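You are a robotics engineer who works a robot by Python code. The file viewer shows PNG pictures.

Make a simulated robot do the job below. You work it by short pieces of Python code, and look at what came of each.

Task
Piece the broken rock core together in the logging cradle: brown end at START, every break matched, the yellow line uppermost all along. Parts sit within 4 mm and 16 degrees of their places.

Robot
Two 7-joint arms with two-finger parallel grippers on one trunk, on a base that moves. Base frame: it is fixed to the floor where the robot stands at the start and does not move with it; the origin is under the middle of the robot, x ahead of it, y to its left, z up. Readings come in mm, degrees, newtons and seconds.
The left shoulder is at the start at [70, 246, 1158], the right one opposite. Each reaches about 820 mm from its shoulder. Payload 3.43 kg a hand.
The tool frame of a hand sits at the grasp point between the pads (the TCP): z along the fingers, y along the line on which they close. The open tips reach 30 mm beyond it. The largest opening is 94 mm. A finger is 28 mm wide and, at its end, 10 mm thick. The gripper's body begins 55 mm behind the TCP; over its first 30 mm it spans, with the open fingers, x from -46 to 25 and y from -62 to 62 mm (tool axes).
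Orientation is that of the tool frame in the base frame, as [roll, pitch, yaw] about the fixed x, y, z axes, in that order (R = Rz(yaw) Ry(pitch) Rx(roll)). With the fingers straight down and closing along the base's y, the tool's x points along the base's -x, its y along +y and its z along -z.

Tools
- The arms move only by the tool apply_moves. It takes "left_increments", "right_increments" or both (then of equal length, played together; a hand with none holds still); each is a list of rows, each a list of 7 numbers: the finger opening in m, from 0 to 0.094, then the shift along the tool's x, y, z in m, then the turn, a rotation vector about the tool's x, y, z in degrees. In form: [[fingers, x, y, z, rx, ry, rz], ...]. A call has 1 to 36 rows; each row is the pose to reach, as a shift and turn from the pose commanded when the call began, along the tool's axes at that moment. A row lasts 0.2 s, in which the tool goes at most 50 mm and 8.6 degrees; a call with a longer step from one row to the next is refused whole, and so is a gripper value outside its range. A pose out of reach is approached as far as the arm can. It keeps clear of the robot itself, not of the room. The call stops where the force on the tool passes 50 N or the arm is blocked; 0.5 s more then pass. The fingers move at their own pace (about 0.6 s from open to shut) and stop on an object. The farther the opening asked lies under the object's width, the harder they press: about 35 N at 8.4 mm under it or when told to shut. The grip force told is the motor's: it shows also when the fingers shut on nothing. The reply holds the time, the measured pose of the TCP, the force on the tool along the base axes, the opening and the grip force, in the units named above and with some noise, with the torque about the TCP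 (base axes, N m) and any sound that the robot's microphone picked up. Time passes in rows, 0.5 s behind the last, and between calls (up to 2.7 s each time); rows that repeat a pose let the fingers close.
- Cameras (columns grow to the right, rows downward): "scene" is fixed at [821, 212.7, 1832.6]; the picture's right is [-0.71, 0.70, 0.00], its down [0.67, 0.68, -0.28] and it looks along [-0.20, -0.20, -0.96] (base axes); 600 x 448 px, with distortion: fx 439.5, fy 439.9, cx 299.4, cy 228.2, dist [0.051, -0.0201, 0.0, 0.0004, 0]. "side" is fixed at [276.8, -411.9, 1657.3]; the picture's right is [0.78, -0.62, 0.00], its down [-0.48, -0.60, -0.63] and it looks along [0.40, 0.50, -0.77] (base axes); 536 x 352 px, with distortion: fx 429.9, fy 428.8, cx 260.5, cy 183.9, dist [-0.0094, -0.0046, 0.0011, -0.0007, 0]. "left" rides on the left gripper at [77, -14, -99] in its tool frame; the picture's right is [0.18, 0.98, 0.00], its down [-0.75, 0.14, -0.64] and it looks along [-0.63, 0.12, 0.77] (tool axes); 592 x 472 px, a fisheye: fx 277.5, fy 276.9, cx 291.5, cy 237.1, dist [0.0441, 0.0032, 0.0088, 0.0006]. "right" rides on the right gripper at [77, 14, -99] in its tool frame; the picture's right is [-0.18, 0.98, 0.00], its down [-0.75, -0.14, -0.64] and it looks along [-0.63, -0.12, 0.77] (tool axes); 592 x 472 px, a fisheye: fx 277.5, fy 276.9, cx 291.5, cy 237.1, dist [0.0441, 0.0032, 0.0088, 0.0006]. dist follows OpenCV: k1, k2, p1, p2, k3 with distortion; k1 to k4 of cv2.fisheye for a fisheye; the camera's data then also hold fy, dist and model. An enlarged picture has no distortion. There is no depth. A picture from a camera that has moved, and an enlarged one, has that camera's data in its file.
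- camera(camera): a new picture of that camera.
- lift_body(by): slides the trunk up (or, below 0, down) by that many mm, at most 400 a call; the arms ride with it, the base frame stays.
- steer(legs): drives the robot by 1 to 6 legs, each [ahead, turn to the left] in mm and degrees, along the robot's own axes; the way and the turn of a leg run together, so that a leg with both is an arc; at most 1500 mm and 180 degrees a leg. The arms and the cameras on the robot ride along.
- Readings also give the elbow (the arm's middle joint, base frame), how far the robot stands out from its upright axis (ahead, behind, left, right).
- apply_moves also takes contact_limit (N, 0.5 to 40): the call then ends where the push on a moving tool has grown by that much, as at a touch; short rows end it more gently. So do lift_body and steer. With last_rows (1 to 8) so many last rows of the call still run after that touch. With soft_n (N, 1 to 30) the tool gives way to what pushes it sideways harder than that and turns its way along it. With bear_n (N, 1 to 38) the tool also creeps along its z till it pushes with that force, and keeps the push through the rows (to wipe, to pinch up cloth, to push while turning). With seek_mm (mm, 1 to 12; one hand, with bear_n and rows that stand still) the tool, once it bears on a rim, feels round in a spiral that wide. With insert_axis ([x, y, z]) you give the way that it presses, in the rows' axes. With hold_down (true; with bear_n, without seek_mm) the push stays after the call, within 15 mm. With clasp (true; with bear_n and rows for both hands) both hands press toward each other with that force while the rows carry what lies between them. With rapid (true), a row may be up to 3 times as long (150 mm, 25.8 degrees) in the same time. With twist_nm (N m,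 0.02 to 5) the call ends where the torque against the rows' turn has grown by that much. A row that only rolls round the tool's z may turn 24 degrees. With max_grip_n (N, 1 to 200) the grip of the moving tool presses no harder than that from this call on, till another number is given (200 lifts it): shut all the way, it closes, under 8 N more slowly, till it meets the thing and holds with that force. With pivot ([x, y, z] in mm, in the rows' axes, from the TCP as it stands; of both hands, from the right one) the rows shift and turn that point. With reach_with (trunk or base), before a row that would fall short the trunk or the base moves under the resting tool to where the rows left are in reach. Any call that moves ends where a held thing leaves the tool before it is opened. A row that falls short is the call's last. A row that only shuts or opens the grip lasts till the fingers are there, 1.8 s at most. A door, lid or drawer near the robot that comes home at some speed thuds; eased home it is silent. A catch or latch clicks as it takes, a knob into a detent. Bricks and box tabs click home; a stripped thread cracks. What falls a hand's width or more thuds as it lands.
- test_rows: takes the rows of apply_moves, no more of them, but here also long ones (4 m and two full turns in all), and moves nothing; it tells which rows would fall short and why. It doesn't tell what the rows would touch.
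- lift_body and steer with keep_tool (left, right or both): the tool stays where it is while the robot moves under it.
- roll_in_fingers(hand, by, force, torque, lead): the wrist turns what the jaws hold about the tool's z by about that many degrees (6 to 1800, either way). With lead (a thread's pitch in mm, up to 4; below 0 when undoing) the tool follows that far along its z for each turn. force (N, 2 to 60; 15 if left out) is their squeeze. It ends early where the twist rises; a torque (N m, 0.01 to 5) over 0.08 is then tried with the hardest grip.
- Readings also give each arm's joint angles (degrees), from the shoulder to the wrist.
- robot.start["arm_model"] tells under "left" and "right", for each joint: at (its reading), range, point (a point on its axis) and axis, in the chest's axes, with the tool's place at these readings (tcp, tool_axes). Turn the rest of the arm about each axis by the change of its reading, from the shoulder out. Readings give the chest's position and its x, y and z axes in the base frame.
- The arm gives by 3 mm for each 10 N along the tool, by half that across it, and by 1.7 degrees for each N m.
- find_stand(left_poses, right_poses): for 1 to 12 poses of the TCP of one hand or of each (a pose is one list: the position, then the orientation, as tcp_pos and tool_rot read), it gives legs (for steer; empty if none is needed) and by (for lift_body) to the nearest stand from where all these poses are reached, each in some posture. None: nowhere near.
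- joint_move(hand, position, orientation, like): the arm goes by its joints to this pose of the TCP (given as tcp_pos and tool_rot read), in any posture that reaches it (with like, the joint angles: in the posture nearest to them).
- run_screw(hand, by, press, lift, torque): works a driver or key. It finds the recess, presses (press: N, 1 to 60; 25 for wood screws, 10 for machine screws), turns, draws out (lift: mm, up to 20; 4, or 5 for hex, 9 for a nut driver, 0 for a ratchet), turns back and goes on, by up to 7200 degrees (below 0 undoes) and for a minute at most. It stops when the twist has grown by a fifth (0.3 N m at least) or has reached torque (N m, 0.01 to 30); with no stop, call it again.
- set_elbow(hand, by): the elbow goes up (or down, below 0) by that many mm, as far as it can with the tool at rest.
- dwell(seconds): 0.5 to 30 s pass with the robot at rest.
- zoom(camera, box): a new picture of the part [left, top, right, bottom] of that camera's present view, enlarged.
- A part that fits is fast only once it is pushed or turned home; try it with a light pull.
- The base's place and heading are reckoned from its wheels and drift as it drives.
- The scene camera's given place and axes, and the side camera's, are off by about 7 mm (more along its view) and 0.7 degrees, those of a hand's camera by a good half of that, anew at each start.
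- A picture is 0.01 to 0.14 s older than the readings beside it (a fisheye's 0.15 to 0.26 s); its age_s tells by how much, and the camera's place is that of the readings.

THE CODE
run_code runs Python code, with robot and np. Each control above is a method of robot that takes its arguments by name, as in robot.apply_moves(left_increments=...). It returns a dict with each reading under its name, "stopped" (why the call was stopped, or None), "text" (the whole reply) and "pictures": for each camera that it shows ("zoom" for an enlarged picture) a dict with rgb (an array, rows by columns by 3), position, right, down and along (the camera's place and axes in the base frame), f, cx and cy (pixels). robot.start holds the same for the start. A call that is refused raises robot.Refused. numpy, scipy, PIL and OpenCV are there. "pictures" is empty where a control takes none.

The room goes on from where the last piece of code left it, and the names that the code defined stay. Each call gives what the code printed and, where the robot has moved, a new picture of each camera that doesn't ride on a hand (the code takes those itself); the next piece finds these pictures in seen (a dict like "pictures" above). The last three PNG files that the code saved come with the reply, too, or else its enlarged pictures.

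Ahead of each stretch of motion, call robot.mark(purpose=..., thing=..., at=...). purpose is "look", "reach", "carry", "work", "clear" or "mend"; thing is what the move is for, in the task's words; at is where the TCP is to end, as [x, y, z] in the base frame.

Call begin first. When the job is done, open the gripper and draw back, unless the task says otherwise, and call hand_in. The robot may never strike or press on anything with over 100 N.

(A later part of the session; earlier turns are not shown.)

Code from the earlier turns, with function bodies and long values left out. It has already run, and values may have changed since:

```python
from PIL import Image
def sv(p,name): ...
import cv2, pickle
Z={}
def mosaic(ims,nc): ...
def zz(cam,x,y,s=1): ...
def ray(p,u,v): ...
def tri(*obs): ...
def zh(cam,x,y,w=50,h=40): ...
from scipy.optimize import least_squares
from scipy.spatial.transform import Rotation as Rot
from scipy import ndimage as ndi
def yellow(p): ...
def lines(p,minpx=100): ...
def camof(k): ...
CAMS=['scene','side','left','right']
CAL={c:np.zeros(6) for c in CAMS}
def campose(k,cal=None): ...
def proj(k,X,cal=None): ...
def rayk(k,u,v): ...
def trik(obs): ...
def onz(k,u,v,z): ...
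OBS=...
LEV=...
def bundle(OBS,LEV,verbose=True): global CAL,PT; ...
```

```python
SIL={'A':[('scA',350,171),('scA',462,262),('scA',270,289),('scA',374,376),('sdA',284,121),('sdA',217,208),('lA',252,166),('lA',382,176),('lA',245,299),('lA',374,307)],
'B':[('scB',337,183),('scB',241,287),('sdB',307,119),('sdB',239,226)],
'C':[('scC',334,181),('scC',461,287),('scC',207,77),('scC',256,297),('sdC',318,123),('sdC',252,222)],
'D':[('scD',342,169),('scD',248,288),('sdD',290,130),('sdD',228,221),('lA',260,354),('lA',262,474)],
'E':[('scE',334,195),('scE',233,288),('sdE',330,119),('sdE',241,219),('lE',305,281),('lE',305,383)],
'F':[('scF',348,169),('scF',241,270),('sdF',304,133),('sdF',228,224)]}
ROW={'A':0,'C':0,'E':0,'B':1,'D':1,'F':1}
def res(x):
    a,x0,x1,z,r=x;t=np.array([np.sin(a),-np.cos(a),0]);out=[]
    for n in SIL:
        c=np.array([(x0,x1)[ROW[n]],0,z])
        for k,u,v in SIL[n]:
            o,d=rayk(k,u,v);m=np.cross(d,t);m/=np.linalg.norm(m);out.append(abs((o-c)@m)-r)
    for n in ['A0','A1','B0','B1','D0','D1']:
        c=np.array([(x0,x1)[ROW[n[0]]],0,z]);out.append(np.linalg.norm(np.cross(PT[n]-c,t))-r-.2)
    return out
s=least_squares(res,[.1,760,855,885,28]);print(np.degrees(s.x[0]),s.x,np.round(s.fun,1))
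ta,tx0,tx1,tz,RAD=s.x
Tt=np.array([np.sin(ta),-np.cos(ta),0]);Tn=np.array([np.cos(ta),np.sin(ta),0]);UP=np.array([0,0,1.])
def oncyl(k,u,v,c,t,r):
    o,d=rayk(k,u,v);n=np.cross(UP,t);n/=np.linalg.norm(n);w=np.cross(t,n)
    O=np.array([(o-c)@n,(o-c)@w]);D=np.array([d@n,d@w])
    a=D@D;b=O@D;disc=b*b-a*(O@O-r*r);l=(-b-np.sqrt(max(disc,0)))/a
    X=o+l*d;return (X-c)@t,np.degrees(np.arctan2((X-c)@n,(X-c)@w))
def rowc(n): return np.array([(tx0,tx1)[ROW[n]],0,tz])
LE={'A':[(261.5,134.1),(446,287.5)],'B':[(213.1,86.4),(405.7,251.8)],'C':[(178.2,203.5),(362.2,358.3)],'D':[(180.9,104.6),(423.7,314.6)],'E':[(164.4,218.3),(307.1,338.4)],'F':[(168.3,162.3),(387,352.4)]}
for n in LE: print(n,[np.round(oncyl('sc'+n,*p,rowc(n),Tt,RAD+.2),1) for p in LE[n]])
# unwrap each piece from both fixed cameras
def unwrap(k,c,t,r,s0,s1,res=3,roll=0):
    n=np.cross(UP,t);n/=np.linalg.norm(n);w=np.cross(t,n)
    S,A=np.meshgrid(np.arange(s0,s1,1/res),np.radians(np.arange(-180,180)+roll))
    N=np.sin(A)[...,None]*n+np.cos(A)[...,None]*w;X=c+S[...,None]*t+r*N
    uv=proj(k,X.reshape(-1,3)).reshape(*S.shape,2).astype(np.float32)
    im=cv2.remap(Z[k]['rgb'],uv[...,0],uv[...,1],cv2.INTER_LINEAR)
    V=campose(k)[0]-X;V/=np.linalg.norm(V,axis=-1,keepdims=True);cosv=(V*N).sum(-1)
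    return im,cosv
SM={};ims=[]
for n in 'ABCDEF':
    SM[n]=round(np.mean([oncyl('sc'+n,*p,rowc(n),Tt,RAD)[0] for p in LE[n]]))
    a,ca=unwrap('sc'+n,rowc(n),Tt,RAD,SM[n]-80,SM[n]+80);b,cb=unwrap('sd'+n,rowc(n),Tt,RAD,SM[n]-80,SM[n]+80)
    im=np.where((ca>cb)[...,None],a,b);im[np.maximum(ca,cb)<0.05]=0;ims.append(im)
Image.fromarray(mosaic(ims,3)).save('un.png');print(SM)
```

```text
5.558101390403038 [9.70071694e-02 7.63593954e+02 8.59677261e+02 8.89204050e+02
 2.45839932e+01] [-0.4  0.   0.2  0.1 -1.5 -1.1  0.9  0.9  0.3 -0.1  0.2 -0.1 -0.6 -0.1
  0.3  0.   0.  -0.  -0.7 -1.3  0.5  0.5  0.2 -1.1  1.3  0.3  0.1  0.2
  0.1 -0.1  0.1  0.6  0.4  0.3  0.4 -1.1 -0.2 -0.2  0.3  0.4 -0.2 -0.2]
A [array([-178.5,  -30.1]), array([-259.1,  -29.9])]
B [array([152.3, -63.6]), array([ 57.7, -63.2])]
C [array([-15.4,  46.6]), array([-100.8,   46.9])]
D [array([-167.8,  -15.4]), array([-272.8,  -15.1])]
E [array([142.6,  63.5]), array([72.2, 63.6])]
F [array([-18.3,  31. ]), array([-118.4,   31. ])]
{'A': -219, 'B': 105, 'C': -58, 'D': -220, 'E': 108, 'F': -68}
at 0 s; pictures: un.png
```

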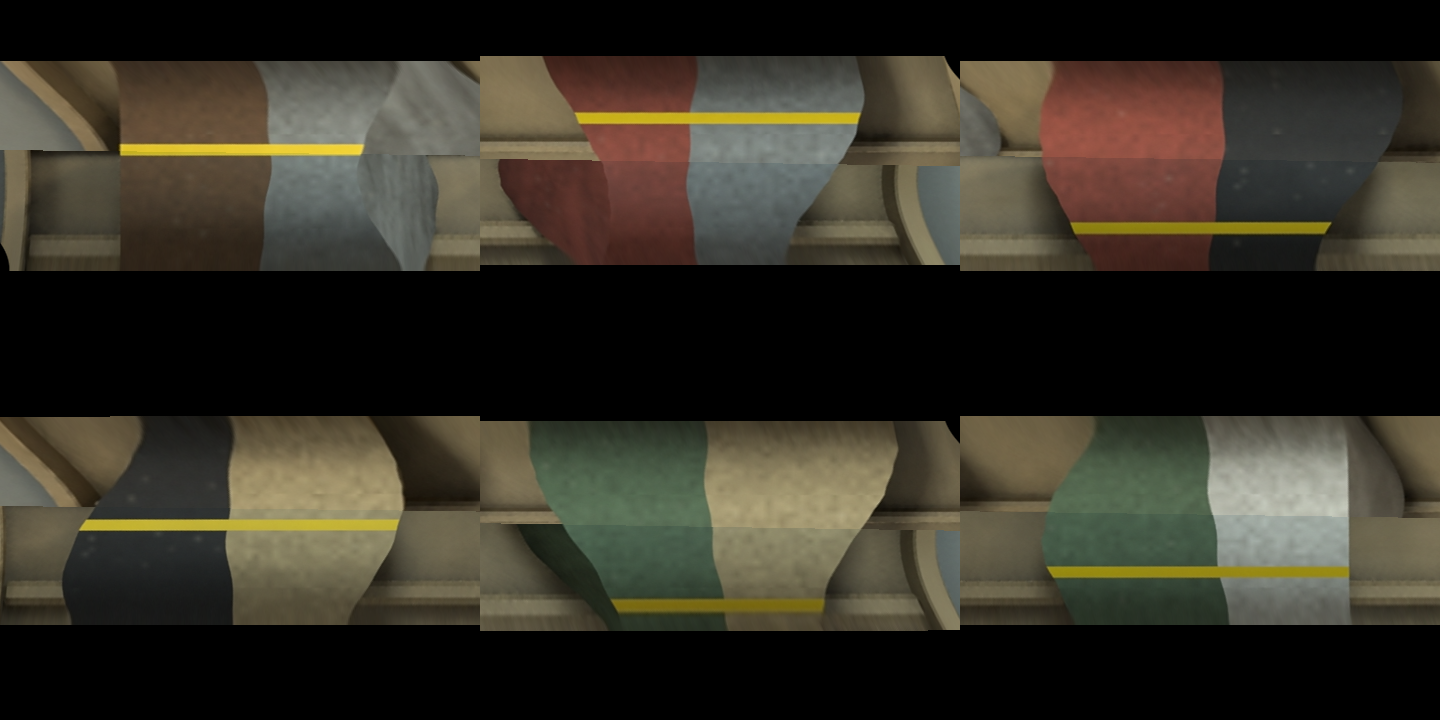

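```python
ENDS={'A':([(120.5,y) for y in(70,150,260)],[(400,65),(395,85),(380,110),(367,135),(362,150),(359,170),(362,190),(372,220),(390,245),(402,268)]),
'B':([(543,58),(552,80),(565,100),(577,118),(590,140),(600,160),(607,190),(609,215),(607,245)],[(857,58),(863,95),(860,118),(852,140),(840,163),(820,195),(800,220),(788,250)]),
'C':([(1055,65),(1045,100),(1040,130),(1044,165),(1055,195),(1072,228),(1092,265)],[(1396,65),(1402,100),(1395,135),(1380,162),(1355,195),(1330,228),(1316,260)]),
'D':([(143,425),(138,460),(122,485),(100,505),(82,525),(68,555),(63,580),(68,615)],[(370,417),(390,450),(402,480),(403,505),(398,525),(388,555),(368,585),(350,615)]),
'E':([(530,425),(532,465),(545,495),(565,525),(590,560),(615,605)],[(895,425),(898,450),(888,485),(862,527),(840,565),(824,605)]),
'F':([(1095,420),(1080,455),(1058,485),(1045,515),(1042,545),(1049,572),(1068,615)],[(1349,y) for y in(440,520,620)])}
ROLL={'A':-30,'B':-63.4,'C':46.7,'D':-15.2,'E':63.5,'F':31}
FLIP={'A':1,'B':-1,'C':1,'D':1,'E':-1,'F':1}
PC={}
for n in ENDS:
    f=[]
    for e in ENDS[n]:
        e=np.array(e,float);s_=(e[:,0]%480)/3+SM[n]-80;th=np.radians(e[:,1]%360-180-ROLL[n])
        M=np.c_[np.ones(len(th)),np.cos(th),np.sin(th)];c=np.linalg.lstsq(M,s_,rcond=None)[0];f.append(c)
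    mid=(f[0][0]+f[1][0])/2;L=f[1][0]-f[0][0]
    if FLIP[n]==1: up,dn=f[0][1:],f[1][1:]
    else: up,dn=f[1][1:]*[-1,1],f[0][1:]*[-1,1]
    PC[n]=dict(mid=mid,L=L,up=up,dn=dn,c=rowc(n)+mid*Tt)
    print(n,round(mid,1),round(L,1),'START-side face (cos,sin)',up.round(1),'far face',dn.round(1),PC[n]['c'].round(1))
print(sum(p['L'] for p in PC.values()))
def crop(k,x,y,w=60,sc=5):
    im=Z[k]['rgb'];im=np.pad(im,((w,w),(w,w),(0,0)))[y:y+2*w,x:x+2*w]
    im=cv2.resize(im,None,fx=sc,fy=sc,interpolation=cv2.INTER_CUBIC).astype(float)
    lo,hi=np.percentile(im,[1,99.5]);return np.clip((im-lo)/(hi-lo)*255,0,255).astype(np.uint8)
Image.fromarray(mosaic([crop('scS',370,160),crop('scS',280,260),crop('sdS',160,130),crop('sdS',250,60),crop('lS',370,200),crop('lS',350,410)],3)).save('c.png')
```

```text
A -212.9 91.8 START-side face (cos,sin) [0. 0.] far face [-11.2  -3.8] [743.  211.9 889.2]
B 98.3 83.0 START-side face (cos,sin) [-12.3  -4.8] far face [ 0.3 12. ] [869.2 -97.8 889.2]
C -53.4 96.3 START-side face (cos,sin) [ 1.  10.1] far face [ -8.9 -12. ] [758.4  53.1 889.2]
D -221.5 86.7 START-side face (cos,sin) [ -6.3 -13.3] far face [11.3 -5.3] [838.2 220.4 889.2]
E 106.7 95.8 START-side face (cos,sin) [11.9 -4. ] far face [-13.7   5.3] [ 773.9 -106.2  889.2]
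F -63.4 90.2 START-side face (cos,sin) [-10.4   5.8] far face [ 0. -0.] [853.5  63.1 889.2]
543.802276624956
at 0 s; pictures: c.png
```

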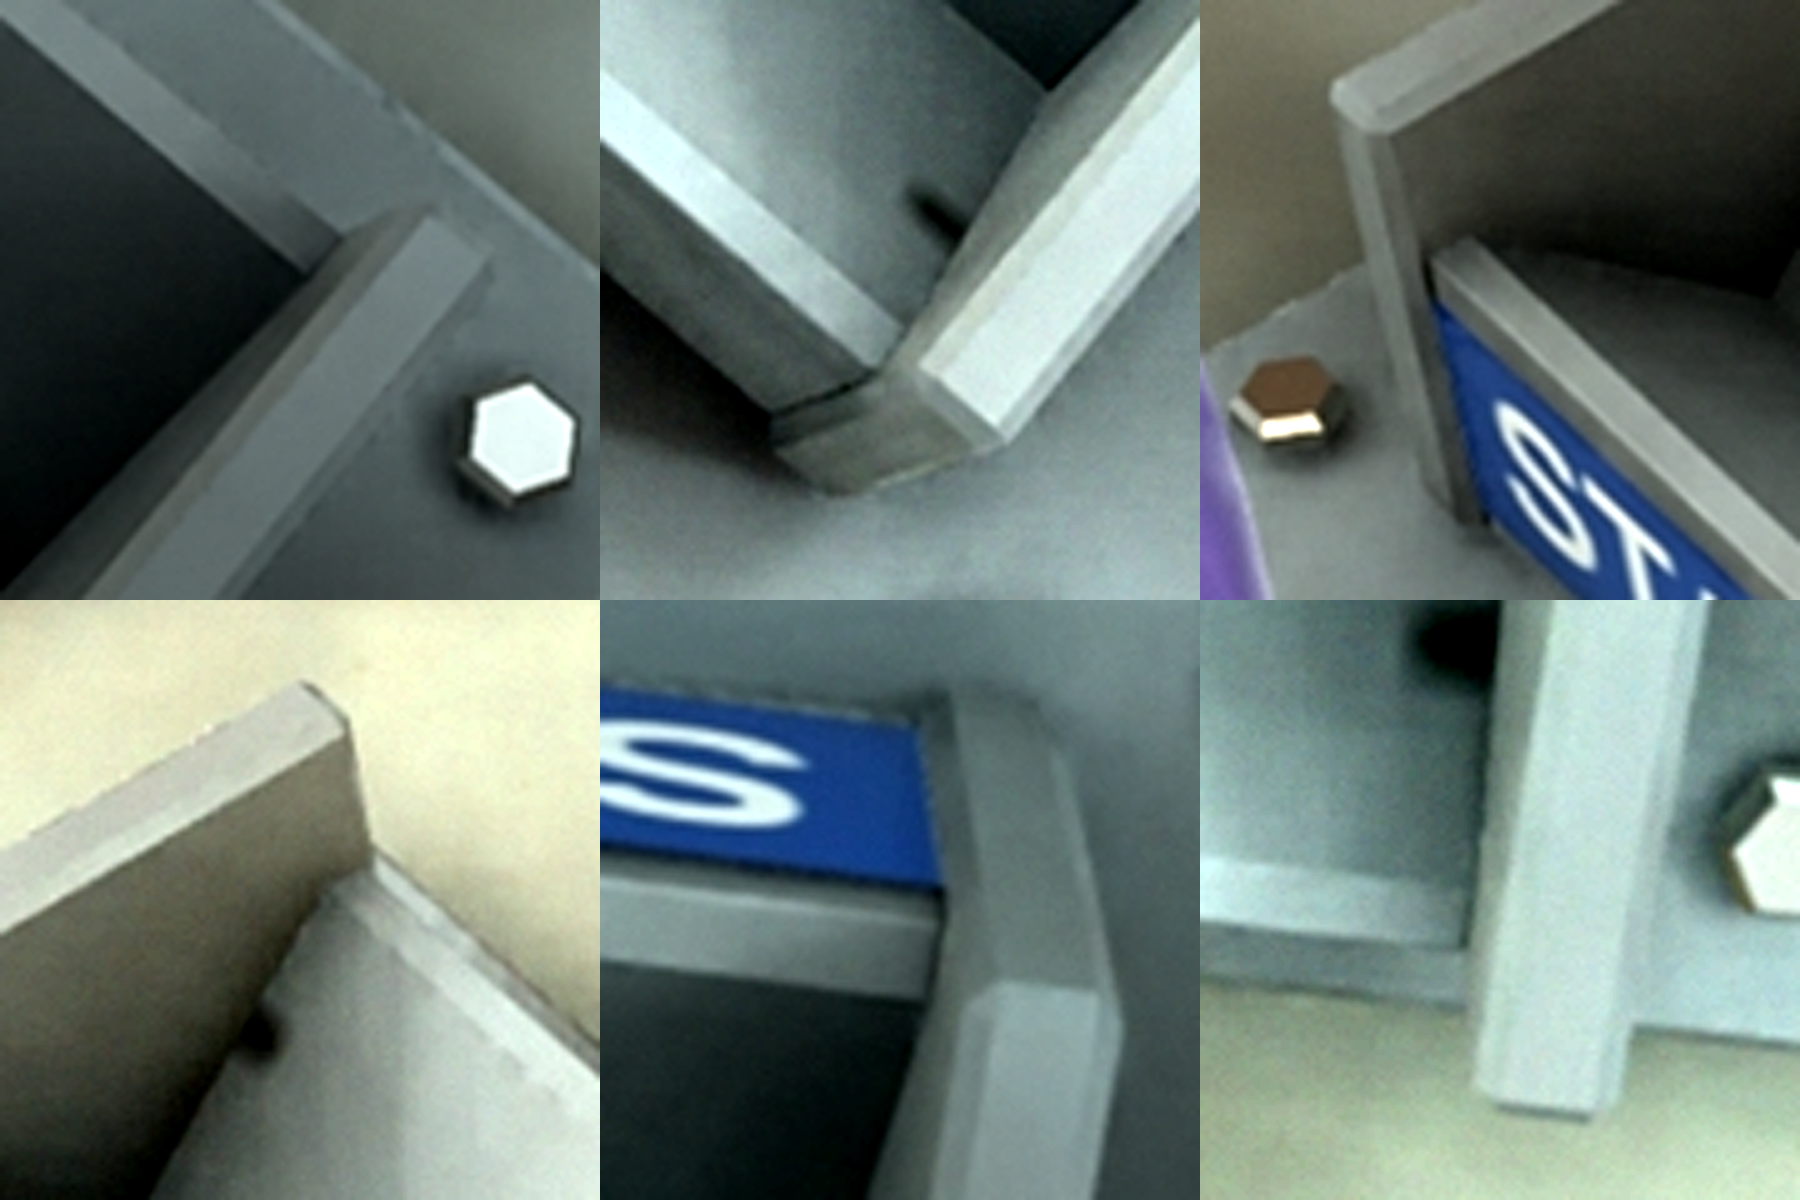

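```python
Ct=PT['VN']-PT['VS'];Ct[2]=0;CL=np.linalg.norm(Ct);Ct/=CL;Cn=np.cross(UP,Ct);print(CL,Ct,Cn)
def cf(X): X=X-PT['VS'];return np.round([X@Ct,X@Cn,X[2]],1)
for n,o in {'near inner':[('scS',370.6,154),('sdS',153.6,117),('lS',374.6,219.6)],'near outer':[('scS',378.2,146.6),('sdS',147,120.6),('lS',377.2,204.6)],
 'far inner':[('scS',280.6,266),('sdS',255.2,57.6),('lS',343.6,407.2)],'far outer':[('scS',274.6,273.2),('sdS',262,53),('lS',343,419.6)],
 'plate top near':[('scS',394.5,143.5),('sdS',136,94),('lS',389,216)],'plate top far':[('scS',283.6,273.5),('sdS',257,22),('lS',349,450)]}.items():
    X,e=trik(o);print(n,cf(X),e)
def tf(X): X=X-rowc('A');return np.round([X@Tt,X@Tn,X[2]],1)
for n,o in {'rail1':[('scA',522,331),('sdA',100,134),('lA',469,173)],'rail2':[('scA',450,424),('lA',462,259)],'rail3':[('scD',509,329),('sdA',256,33),('lA',455,359)],'rail4':[('scD',435,425),('lA',448,427)]}.items():
    X,e=trik(o);print(n,tf(X),e)
print('tray corners',tf(PT['tNL']),tf(PT['tFL']),tf(PT['tNR']),'row2',tf(rowc('B')))
X,e=trik([('sdS',393,75),('lS',273,520),('rS',287,380)]);print('tray bottom',X,e)
Z['scW']=robot.zoom(camera='scene',box=[0,0,600,448])['pictures']['zoom'];Z['sdW']=robot.zoom(camera='side',box=[0,0,536,352])['pictures']['zoom']
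a=cv2.resize(Z['scW']['rgb'],None,fx=2,fy=2,interpolation=cv2.INTER_CUBIC);Image.fromarray(a).save('a.png')
a=cv2.resize(Z['sdW']['rgb'],None,fx=2,fy=2,interpolation=cv2.INTER_CUBIC);Image.fromarray(a).save('b.png')
```

```text
544.3481873282465 [ 0.06007693 -0.99819375  0.        ] [ 0.99819375  0.06007693 -0.        ]
near inner [  0.  -25.9  25.8] [0.1, 0.3, 0.2]
near outer [ -0.1 -29.5  25.9] [0.3, 0.2, 0.1]
far inner [-0.2 25.6 25.6] [0.1, 0.2, 0.2]
far outer [-0.3 29.1 26. ] [0.1, 0.1, 0.1]
plate top near [ -2.2 -30.8  40. ] [0.3, 0.6, 0.8]
plate top far [-1.4 30.3 42.3] [0.6, 0.3, 0.3]
rail1 [-291.4  -21.2  -20.9] [0.5, 0.7, 0.4]
rail2 [-291.6   19.5  -19.7] [0.5, 0.5]
rail3 [-292.3   75.1  -21.9] [0.4, 0.3, 0.6]
rail4 [-292.   115.2  -20.3] [0.3, 0.3]
tray corners [-301.2  -60.6  -16.1] [-301.2  157.1  -16. ] [196.2 -58.2 -16.5] row2 [ 9.3 95.6  0. ]
tray bottom [673.52491802 293.56246428 856.03034755] [0.5, 0.2, 0.3]
at 0 s; pictures: a.png, b.png
```

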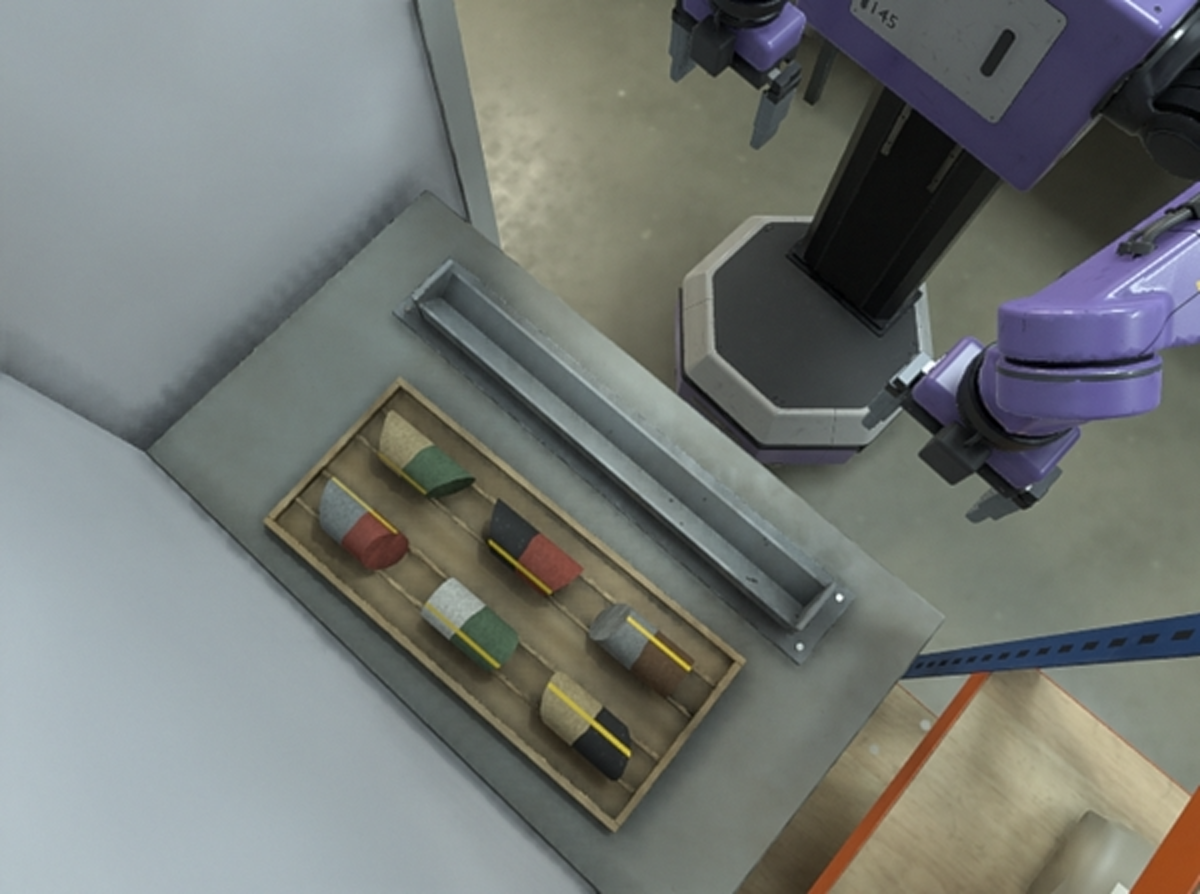

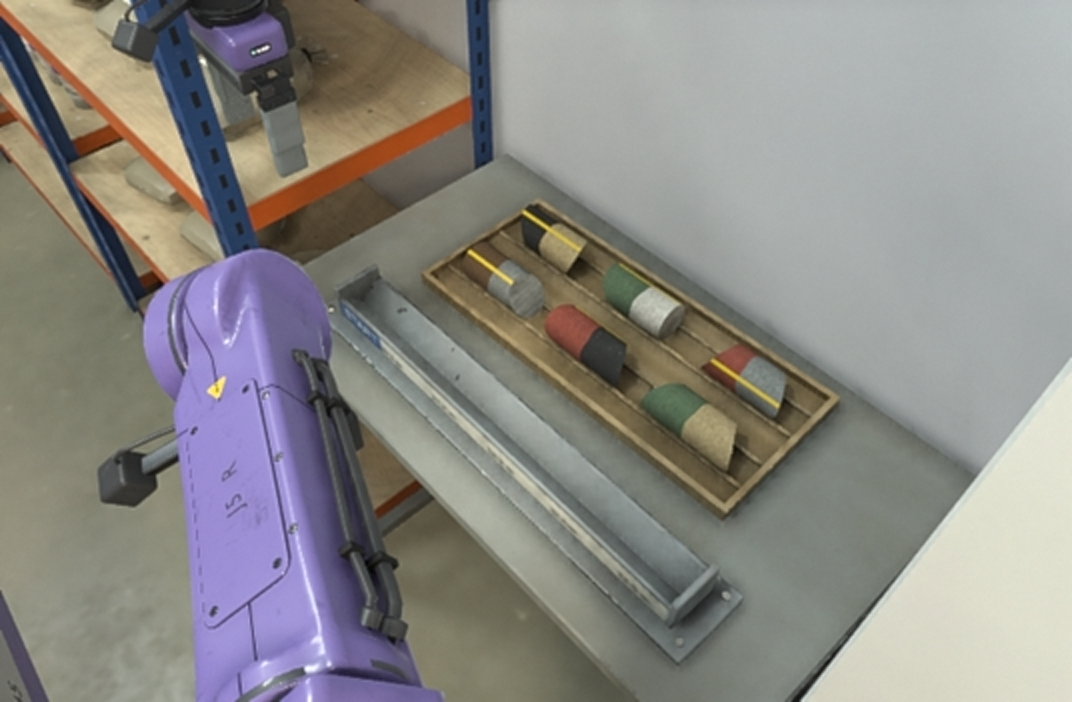

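```python
zt=856
for n,p in {'table NR':(426,190),'table FR':(148,450),'table NL':(944,617),'table far edge':(598,892)}.items(): print(n,onz('scW',p[0]/2,p[1]/2,zt).round(0))
for n,p in {'table FL':(506,154),'table FR':(975,476)}.items(): print(n,onz('sdW',p[0]/2,p[1]/2,zt).round(0))
def onplane(k,u,v,ax,val):
    o,d=rayk(k,u,v);return (o+d*(val-o[ax])/d[ax]).round(0)
print('partition front edge',[onplane('scW',u/2,v/2,1,-410) for u,v in[(470,220),(414,5)]])
print('partition top',[onplane('sdW',u/2,v/2,1,-410) for u,v in[(1070,360),(803,700)]])
print('corner',[onplane('scW',u/2,v/2,1,-405) for u,v in[(145,450),(2,373)]])
print('rack post',[onplane('scW',u/2,v/2,1,470) for u,v in[(920,655),(1198,615),(1198,655)]],[onplane('sdW',u/2,v/2,1,470) for u,v in[(255,245),(190,20),(490,160),(488,5)]])
print(trik([('scW',985/2,675/2),('sdW',250/2,208/2)]))
Z['rW']=robot.zoom(camera='right',box=[30,60,300,300])['pictures']['zoom']
Z['lW']=robot.zoom(camera='left',box=[0,10,200,170])['pictures']['zoom']
Z['lW2']=robot.zoom(camera='left',box=[300,40,580,300])['pictures']['zoom']
Image.fromarray(np.hstack([Z[k]['rgb'] for k in['rW','lW','lW2']])).save('a.png')
```

```text
table NR [ 533. -371.  856.]
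table FR [ 982. -343.  856.]
table NL [485. 417. 856.]
table far edge [943. 344. 856.]
table FL [932. 443. 856.]
table FR [ 983. -336.  856.]
partition front edge [array([ 460., -410.,  651.]), array([ 461., -410., 1074.])]
partition top [array([ 299., -410., 1642.]), array([ 300., -410., 1610.])]
corner [array([1002., -405.,  752.]), array([1005., -405., 1029.])]
rack post [array([473., 470., 643.]), array([ 475.,  470., 1200.]), array([ 516.,  470., 1237.])] [array([526., 470., 881.]), array([ 534.,  470., 1196.]), array([921., 470., 834.]), array([ 926.,  470., 1085.])]
(array([531.73956582, 460.25751666, 948.29282767]), [0.1, 0.1])
at 0 s; pictures: a.png
```

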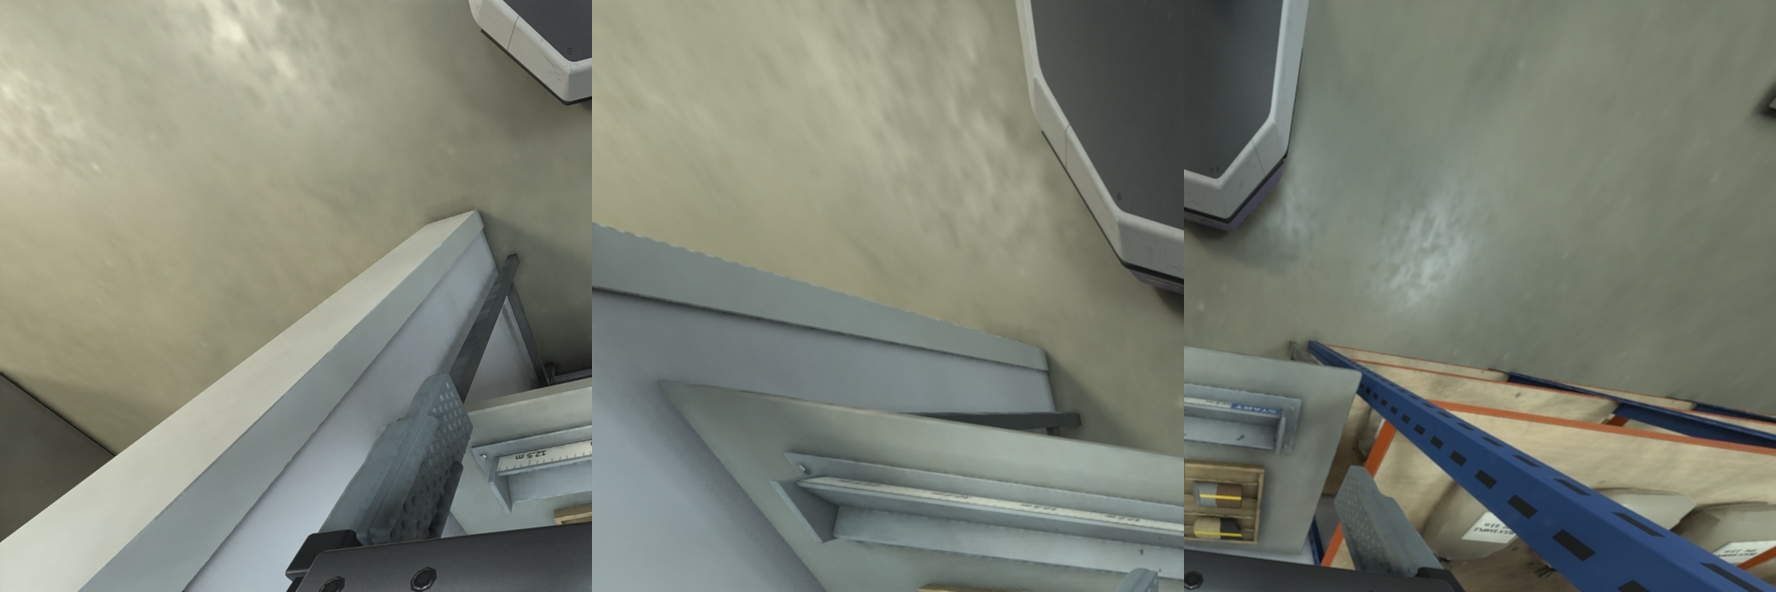

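```python
print([onz('rW',u,v,0).round() for u,v in[(476,211),(484,227),(429,224),(514,255),(547,368)]],[onz('lW',u,v,0).round() for u,v in[(453,349),(455,370)]],[onz('lW2',u,v,0).round() for u,v in[(124,343),(134,343),(108,343)]])
Z['scL']=zz('scene',470,228);Z['scR']=zz('scene',365,42);Z['sdL']=zz('side',130,62)
Z['lF1']=zh('left',175,190);Z['lF2']=zh('left',400,220)
Image.fromarray(np.hstack([Z['scL']['rgb'],Z['scR']['rgb'],np.pad(Z['sdL']['rgb'],((0,96),(0,0),(0,0)))])).save('a.png')
Image.fromarray(np.hstack([Z['lF1']['rgb'],Z['lF2']['rgb']])).save('b.png')
def pose(r,h='left'):
    return np.array(r[h+'_tcp_pos'],float),Rot.from_euler('xyz',r[h+'_tool_rot'],degrees=True).as_matrix()
for h,ks in [('left',['scL','sdL','lF1','lF2']),('right',['scR'])]:
    p,R=pose(robot.start,h)
    for k in ks: print(k,[((x,y),proj(k,p+R@[x,y,30])[0].round().tolist()) for x in(-14,14) for y in(-57,-47,47,57)])
```

```text
[array([ 428., -404.,    0.]), array([ 471., -396.,    0.]), array([ 435., -549.,    0.]), array([ 560., -333.,    0.]), array([ 958., -326.,    0.])] [array([ 422., -401.,   -0.]), array([ 468., -406.,    0.])] [array([504., 457.,   0.]), array([496., 500.,   0.]), array([517., 387.,   0.])]
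scL [((-14, -57), [52.0, 141.0]), ((-14, -47), [81.0, 167.0]), ((-14, 47), [363.0, 417.0]), ((-14, 57), [394.0, 445.0]), ((14, -57), [121.0, 70.0]), ((14, -47), [150.0, 95.0]), ((14, 47), [431.0, 342.0]), ((14, 57), [462.0, 369.0])]
sdL [((-14, -57), [412.0, 304.0]), ((-14, -47), [396.0, 289.0]), ((-14, 47), [254.0, 149.0]), ((-14, 57), [240.0, 135.0]), ((14, -57), [332.0, 340.0]), ((14, -47), [316.0, 324.0]), ((14, 47), [176.0, 181.0]), ((14, 57), [163.0, 167.0])]
lF1 [((-14, -57), [415.0, 352.0]), ((-14, -47), [507.0, 367.0]), ((-14, 47), [1299.0, 493.0]), ((-14, 57), [1377.0, 505.0]), ((14, -57), [401.0, 110.0]), ((14, -47), [504.0, 129.0]), ((14, 47), [1396.0, 289.0]), ((14, 57), [1482.0, 304.0])]
lF2 [((-14, -57), [-821.0, 182.0]), ((-14, -47), [-725.0, 197.0]), ((-14, 47), [110.0, 330.0]), ((-14, 57), [192.0, 343.0]), ((14, -57), [-836.0, -73.0]), ((14, -47), [-727.0, -54.0]), ((14, 47), [212.0, 115.0]), ((14, 57), [303.0, 131.0])]
scR [((-14, -57), [109.0, 215.0]), ((-14, -47), [132.0, 234.0]), ((-14, 47), [347.0, 415.0]), ((-14, 57), [371.0, 435.0]), ((14, -57), [169.0, 164.0]), ((14, -47), [191.0, 182.0]), ((14, 47), [407.0, 361.0]), ((14, 57), [431.0, 380.0])]
at 0 s; pictures: a.png, b.png
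```

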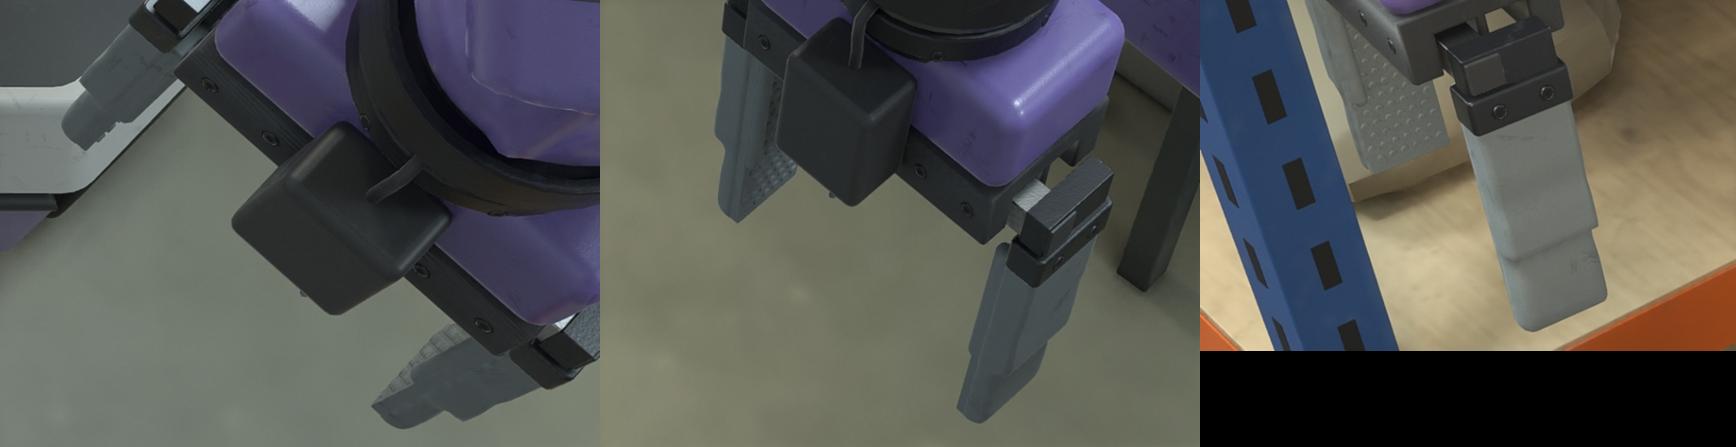

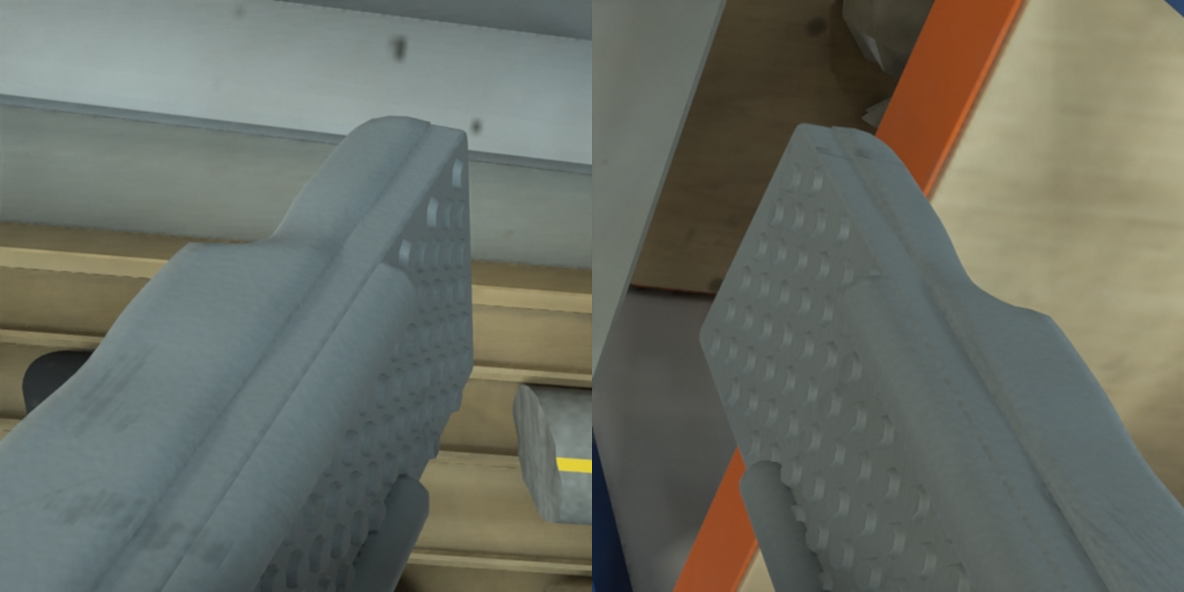

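```python
AM=robot.start['arm_model']
def rv(a,deg):
    a=np.asarray(a,float);a=a/np.linalg.norm(a);t=np.radians(deg);K=np.array([[0,-a[2],a[1]],[a[2],0,-a[0]],[-a[1],a[0],0]])
    return np.eye(3)+np.sin(t)*K+(1-np.cos(t))*K@K
def fk(q,h='left'):
    m=AM[h];R=np.eye(3);t=np.zeros(3);P=[];A=[]
    for i in range(7):
        p=np.array(m['point'][i]);a=np.array(m['axis'][i]);P.append(R@p+t);A.append(R@a)
        Ri=rv(a,q[i]-m['at'][i]);t=t+R@(p-Ri@p);R=R@Ri
    return R@m['tcp']+t,R@np.array(m['tool_axes']).T,np.array(P),np.array(A)
def ik(p,Rt,q0,h='left',it=60):
    q=np.array(q0,float);lo,hi=np.array(AM[h]['range']).T
    for _ in range(it):
        x,R,P,A=fk(q,h);e=np.r_[p-x,200*Rot.from_matrix(Rt@R.T).as_rotvec()]
        if np.linalg.norm(e)<.3:break
        J=np.r_[np.cross(A,x-P).T,200*A.T];w=np.ones(7)
        for _2 in range(2):
            Jw=J*w;dq=np.degrees(w*(Jw.T@np.linalg.solve(Jw@Jw.T+100*np.eye(6),e)))
            bad=((q>=hi-2.01)&(dq>0))|((q<=lo+2.01)&(dq<0))
            if not bad.any():break
            w[bad]=0
        dq*=min(1,15/max(np.abs(dq).max(),1e-9));q=np.clip(q+dq,lo+2,hi-2)
    return q,np.linalg.norm(e)
D=6.0  # finger tips past the core's axis
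def gp(c,t,phi,sgn,back=0,d=None):
    # phi>0: hand leans away from the robot; sgn=+1: hand camera on the START side
    n=np.cross(UP,t);z=-(np.sin(np.radians(phi))*n+np.cos(np.radians(phi))*UP);x=-sgn*t
    return c-z*(30-(D if d is None else d)+back),np.c_[x,np.cross(z,x),z]
s0=1;
for n in 'ABCDEF':
    PC[n]['s']=s0+PC[n]['L']*540/543.8/2;s0+=PC[n]['L']*540/543.8
def seat(s): return PT['VS']+s*Ct+35.4*UP
def plan(sg):
    o=[]
    for n,ph,pl in [('A',[-25],5),('B',[-26,6],-5),('C',[22,-3],0),('D',[-15],0),('E',[22,-20],0),('F',[4,-24],0)]:
        for f in ph:o.append((n+str(f),*gp(PC[n]['c'],Tt,f,sg)))
        sg*=FLIP[n];o.append((n+'p',*gp(seat(PC[n]['s']),Ct,pl,sg)))
    return o
def evalstand(x,y,hd,z,sg,verbose=False):
    Rb=rv(UP,hd);ob=np.array([x,y,z]);out=[]
    for n,p,R in plan(sg):
        q0=np.array(AM['left']['at']);q0[0]=145;q0[6]+=(-90 if R[1,0]>0 else 90)
        q,e=ik(Rb.T@(p-ob),Rb.T@R,q0);P=fk(q)[2]@Rb.T+ob;out.append(e)
        if verbose: print(n,round(e,1),q.round(),'elbow',P[3].round(),'wrist',P[5].round())
    return np.round(out)
P=np.array(AM['left']['point']);print(np.linalg.norm(P[3]-P[1]),np.linalg.norm(P[5]-P[3]))
for sg in(1,-1):
    ps=[list(p)+list(Rot.from_matrix(R).as_euler('xyz',degrees=True)) for n,p,R in plan(sg) if n in('A-25','Ap','B-26','B6','Bp','C22','D-15','E22','E-20','Ep','F4','Fp')]
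    print(robot.find_stand(left_poses=ps)['text'])
    evalstand(220,-50,-25,1200,sg,True)
```

```text
291.0135907479236 335.720493863571
legs: [[0.0, -33.7], [270.4, 0.0], [0.0, 3.7]]
by: 100.0
A-25 0.1 [142.  12. -33. 135. -38.  25. -63.] elbow [ 593.  129. 1405.] wrist [ 653.  203. 1083.]
Ap 0.7 [166.  25. -49. 142. -19. -19. -86.] elbow [ 521.  237. 1442.] wrist [ 611.  256. 1119.]
B-26 0.1 [126. -18.  -5.  92.  -9. -17. -29.] elbow [ 570.  -37. 1337.] wrist [ 776. -107. 1082.]
B6 0.0 [113.   5.   8.  62.  11. -67. -38.] elbow [ 647.   44. 1285.] wrist [ 891.  -96. 1102.]
Bp 41.0 [156.  18. -28. 142. -13. -13. 104.] elbow [ 555.  181. 1435.] wrist [ 632.  173. 1109.]
C22 0.0 [129.  23.   0.  93.   7. -65. 131.] elbow [ 641.  151. 1344.] wrist [ 838.   61. 1088.]
C-3 0.0 [140.  12.  -6. 116. -13. -25. 132.] elbow [ 600.  117. 1397.] wrist [ 747.   52. 1103.]
Cp 18.4 [152.   7.  -7. 142.  -9. -15. 126.] elbow [ 549.  110. 1440.] wrist [ 625.   72. 1115.]
D-15 0.0 [144.  32. -23. 108. -30. -15. 117.] elbow [ 603.  223. 1379.] wrist [ 783.  215. 1096.]
Dp 0.0 [151.  -3.  10. 138.  -7. -15. 142.] elbow [ 530.   58. 1439.] wrist [ 607.  -12. 1120.]
E22 0.2 [116.   6.  12.  73.  19. -74. 144.] elbow [ 644.   53. 1302.] wrist [ 854.  -98. 1088.]
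E-20 0.1 [136. -21.   4. 107.  -9. -15. 156.] elbow [ 533.  -41. 1372.] wrist [ 701. -113. 1090.]
Ep 0.1 [147. -11.  19. 125.   3. -24. -30.] elbow [ 518.    9. 1422.] wrist [ 612. -102. 1120.]
F4 0.1 [127.  21.  -1.  86.  -2. -51. -52.] elbow [ 643.  142. 1339.] wrist [ 868.   65. 1103.]
F-24 0.0 [133.   1. -13. 110. -21.  -1. -46.] elbow [ 601.   55. 1377.] wrist [ 767.   55. 1085.]
Fp 0.0 [142. -20.  24. 108.  10. -35. -23.] elbow [ 508.  -36. 1395.] wrist [ 618. -194. 1120.]
legs: [[0.0, -33.7], [270.4, 0.0], [0.0, 3.7]]
by: 100.0
A-25 0.1 [142.  12. -33. 135. -38.  25. 117.] elbow [ 593.  129. 1405.] wrist [ 653.  203. 1083.]
Ap 0.7 [166.  25. -49. 142. -19. -19.  94.] elbow [ 521.  237. 1442.] wrist [ 611.  256. 1119.]
B-26 0.1 [126. -18.  -5.  92.  -9. -17. 151.] elbow [ 570.  -37. 1337.] wrist [ 776. -107. 1082.]
B6 0.0 [113.   5.   8.  62.  11. -67. 142.] elbow [ 647.   44. 1285.] wrist [ 891.  -96. 1102.]
Bp 41.0 [156.  18. -28. 142. -13. -13. -76.] elbow [ 555.  181. 1435.] wrist [ 632.  173. 1109.]
C22 0.0 [129.  23.   0.  93.   7. -65. -49.] elbow [ 641.  151. 1344.] wrist [ 838.   61. 1088.]
C-3 0.0 [140.  12.  -6. 116. -13. -25. -48.] elbow [ 600.  117. 1397.] wrist [ 747.   52. 1103.]
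Cp 18.4 [152.   7.  -7. 142.  -9. -15. -54.] elbow [ 549.  110. 1440.] wrist [ 625.   72. 1115.]
D-15 0.0 [144.  32. -23. 108. -30. -15. -63.] elbow [ 603.  223. 1379.] wrist [ 783.  215. 1096.]
Dp 0.0 [151.  -3.  10. 138.  -7. -15. -38.] elbow [ 530.   57. 1439.] wrist [ 607.  -12. 1120.]
E22 0.2 [116.   6.  12.  73.  19. -74. -36.] elbow [ 644.   53. 1302.] wrist [ 854.  -98. 1088.]
E-20 0.1 [136. -21.   4. 107.  -9. -15. -24.] elbow [ 533.  -41. 1372.] wrist [ 701. -113. 1090.]
Ep 0.1 [147. -11.  19. 125.   3. -24. 150.] elbow [ 518.    9. 1422.] wrist [ 612. -102. 1120.]
F4 0.1 [127.  21.  -1.  86.  -2. -51. 128.] elbow [ 643.  142. 1339.] wrist [ 868.   65. 1103.]
F-24 0.0 [133.   1. -13. 110. -21.  -1. 134.] elbow [ 601.   55. 1377.] wrist [ 767.   55. 1085.]
Fp 0.0 [142. -20.  24. 108.  10. -35. 157.] elbow [ 508.  -36. 1395.] wrist [ 618. -194. 1120.]
at 0 s; pictures: scene, side
```

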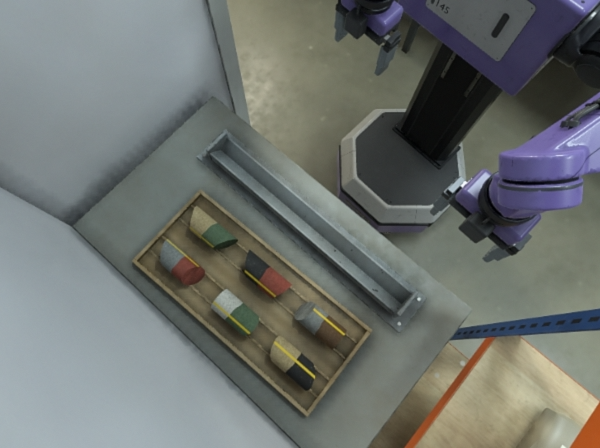

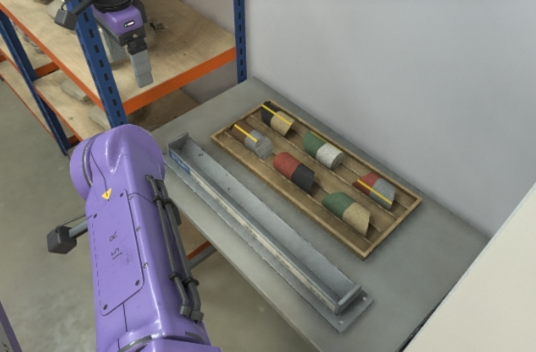

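```python
for j4 in(2,10,20,30,45,135,140,144):
    q=np.array(AM['left']['at']);q[3]=j4;P=fk(q)[2];print(j4,np.linalg.norm(P[5]-P[1]).round())
def ikc(p,R,q0):
    lo,hi=np.array(AM['left']['range']).T
    def r(q):
        x,Rq,P,A=fk(q);m=np.minimum(q-lo,hi-q)
        return np.r_[p-x,200*Rot.from_matrix(R@Rq.T).as_rotvec(),.03*np.maximum(0,25-m),.002*(q-q0)]
    s=least_squares(r,q0,bounds=(lo,hi),max_nfev=60);return s.x,np.linalg.norm(s.fun[:6])
def ev(s,th,z,sg):
    t=np.radians(th);ob=np.array([s*np.sin(t)/t,s*(1-np.cos(t))/t,z]);Rb=rv(UP,th)
    Pr=np.array(AM['right']['point'])@Rb.T+ob
    print('==',s,th,z,'base',ob.round(),'shoulder',(Rb@[70,246,0]+ob).round(),'r elbow',Pr[3].round(),'r wrist',Pr[5].round())
    for n,p,R in plan(sg):
      for dz in((0,50) if n[1]=='p' and n[0] in 'ABC' else (0,)):
        q0=np.array([140,15,0,110,0,-40,38+(-90 if R[1,0]>0 else 90)],float)
        q,e=ikc(Rb.T@(p+dz*UP-ob),Rb.T@R,q0);P=fk(q)[2]@Rb.T+ob
        print(n,dz,round(e,1),q.round(),'elbow',P[3].round())
ev(125,-38,1158,-1);ev(105,-45,1158,-1)
print([onz('scW',u/2,v/2,0).round() for u,v in[(812,103),(900,80),(1100,260),(560,0)]],[onz('rW',u,v,0).round() for u,v in[(0,373),(115,455)]])
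```

```text
2 625.0
10 627.0
20 625.0
30 618.0
45 599.0
135 296.0
140 272.0
144 253.0
== 125 -38 1158 base [ 116.  -40. 1158.] shoulder [ 323.  111. 1158.] r elbow [  43. -493. 1352.] r wrist [ 333. -325. 1324.]
A-25 0 0.0 [156.  25. -48. 123. -72.   8. 150.] elbow [ 506.  150. 1380.]
Ap 0 0.0 [146.  11. -64. 129.  53. -44.  44.] elbow [ 506.   74. 1381.]
Ap 50 0.0 [146.   2. -69. 130.  55. -56.  48.] elbow [ 482.   38. 1390.]
B-26 0 0.0 [125.   2. -15.  83.  -2. -25. 139.] elbow [ 533.  -30. 1301.]
B6 0 0.0 [107.  21.   5.  39.  16. -86. 143.] elbow [ 597.   27. 1207.]
Bp 0 0.0 [ 149.   -2.  -51.  142.   72.  -33. -145.] elbow [ 461.   20. 1398.]
Bp 50 0.0 [ 154.  -11.  -56.  142.   62.  -43. -131.] elbow [ 415.    2. 1412.]
C22 0 0.0 [132.  35. -11.  78.  13. -81. -49.] elbow [ 581.  129. 1292.]
C-3 0 0.0 [145.  23. -22. 104.  -1. -38. -59.] elbow [ 534.  101. 1358.]
Cp 0 0.0 [ 155.   -2.  -33.  138.   45.  -30. -104.] elbow [ 441.   23. 1409.]
Cp 50 0.0 [162.  -9. -35. 138.  42. -42. -96.] elbow [ 392.   18. 1425.]
D-15 0 0.0 [146.  35. -39.  92.  11. -29. -93.] elbow [ 550.  164. 1332.]
Dp 0 0.0 [155.  -0. -15. 132.  23. -29. -69.] elbow [ 442.   26. 1410.]
E22 0 0.0 [115.  23.   6.  58.  22. -90. -33.] elbow [ 591.   39. 1245.]
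E-20 0 0.0 [136.   2.  -8. 101. -16. -24. -26.] elbow [ 506.  -16. 1345.]
Ep 0 0.0 [151.   2.  -1. 121.   6. -34. 141.] elbow [ 462.   16. 1395.]
F4 0 0.0 [128.  35. -10.  68.   5. -67. 126.] elbow [ 588.  120. 1278.]
F-24 0 0.0 [138.  20. -24.  98. -10. -15. 120.] elbow [ 548.   73. 1339.]
Fp 0 0.0 [143.  -4.   7. 105.  10. -43. 151.] elbow [ 464.  -31. 1369.]
== 105 -45 1158 base [  95.  -39. 1158.] shoulder [ 318.   85. 1158.] r elbow [ -33. -480. 1352.] r wrist [ 275. -349. 1324.]
A-25 0 0.0 [169.  34. -60. 121. -75.   1. 148.] elbow [ 490.  175. 1375.]
Ap 0 0.0 [146.  18. -73. 126.  54. -46.  41.] elbow [ 513.   58. 1373.]
Ap 50 0.0 [146.  11. -78. 126.  55. -57.  46.] elbow [ 491.   28. 1385.]
B-26 0 0.0 [127.  10. -21.  85.  -3. -23. 136.] elbow [ 534.  -42. 1305.]
B6 0 0.0 [110.  30.   1.  42.  15. -84. 140.] elbow [ 595.   15. 1214.]
Bp 0 0.0 [ 147.    4.  -62.  140.   74.  -36. -149.] elbow [4.710e+02 1.000e+00 1.391e+03]
Bp 50 0.0 [ 149.   -5.  -67.  140.   67.  -47. -137.] elbow [ 432.  -27. 1401.]
C22 0 0.0 [137.  42. -19.  77.  12. -82. -51.] elbow [ 576.  114. 1290.]
C-3 0 0.0 [145.  23. -34. 104.  13. -38. -73.] elbow [ 529.   60. 1358.]
Cp 0 0.0 [ 150.   -1.  -45.  137.   56.  -35. -116.] elbow [ 443.  -19. 1399.]
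Cp 50 0.0 [ 156.   -9.  -49.  138.   52.  -46. -107.] elbow [ 398.  -29. 1414.]
D-15 0 0.0 [ 146.   38.  -51.   89.   27.  -32. -105.] elbow [ 553.  128. 1324.]
Dp 0 0.0 [153.  -2. -28. 133.  39. -32. -86.] elbow [ 431.  -19. 1405.]
E22 0 0.0 [118.  31.   1.  60.  21. -90. -36.] elbow [ 588.   28. 1250.]
E-20 0 0.0 [137.   5. -17. 103.  -6. -21. -39.] elbow [ 497.  -43. 1348.]
Ep 0 0.0 [151.   1. -13. 123.  20. -34. 125.] elbow [ 442.  -23. 1398.]
F4 0 0.0 [132.  43. -17.  67.   4. -68. 124.] elbow [ 584.  108. 1275.]
F-24 0 0.0 [143.  29. -31.  98. -18. -15. 123.] elbow [ 547.   74. 1338.]
Fp 0 0.0 [144.   1.  -1. 109.  10. -41. 147.] elbow [ 460.  -45. 1376.]
[array([-539., -406.,    0.]), array([-741., -299.,    0.]), array([-693.,  337.,   -0.]), array([ -316., -1049.,     0.])] [array([  611., -2326.,     0.]), array([ 1040., -2296.,     0.])]
at 0 s; pictures: none, as the robot has not moved
```

```python
pA,RA=gp(PC['A']['c'],Tt,-24,1)
robot.mark(purpose='reach',thing='core piece with the brown end',at=pA.round().tolist())
last=robot.steer(legs=[[102,-42]]);print(last['text'])
L1=robot.camera(camera='left')['pictures']['left'];sv(L1,'a.png')
```

```text
t: 2.7
left_tcp_pos: [648.5, -178.8, 1195.8]
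left_tool_rot: [180.0, -0.1, 138.0]
left_contact_force: [0.9, 0.3, -0.1]
left_ft_torque: [-0.02, 0.01, -0.02]
left_opening: 93.7
left_finger_force: 0.1
left_joint angles: [163.4, 14.2, 10.2, 86.6, 12.0, -95.0, 37.8]
left_elbow: [433.5, 75.7, 1418.0]
right_tcp_pos: [286.7, -336.3, 1133.3]
right_tool_rot: [-180.0, 0.0, 137.9]
right_contact_force: [-0.3, 0.3, 0.3]
right_ft_torque: [0.02, 0.02, -0.03]
right_opening: 94.1
right_finger_force: 0.2
right_joint angles: [144.6, 37.7, 66.9, 121.6, 102.5, 98.3, -138.2]
right_elbow: [-13.9, -482.8, 1352.3]
trunk travel left (down, up): [-738.0, 102.0]
robot x, y, heading: [85.1, -33.2, -41.9]
stands out: [569.0, 272.0, 374.0, 474.0]
chest position: [90.9, -35.4, 1158.1]
chest axes: [[0.7428, -0.6695, -0.0005], [0.6695, 0.7428, 0.0002], [0.0002, -0.0005, 1.0]]
at 3 s; pictures: scene, side, a.png
```

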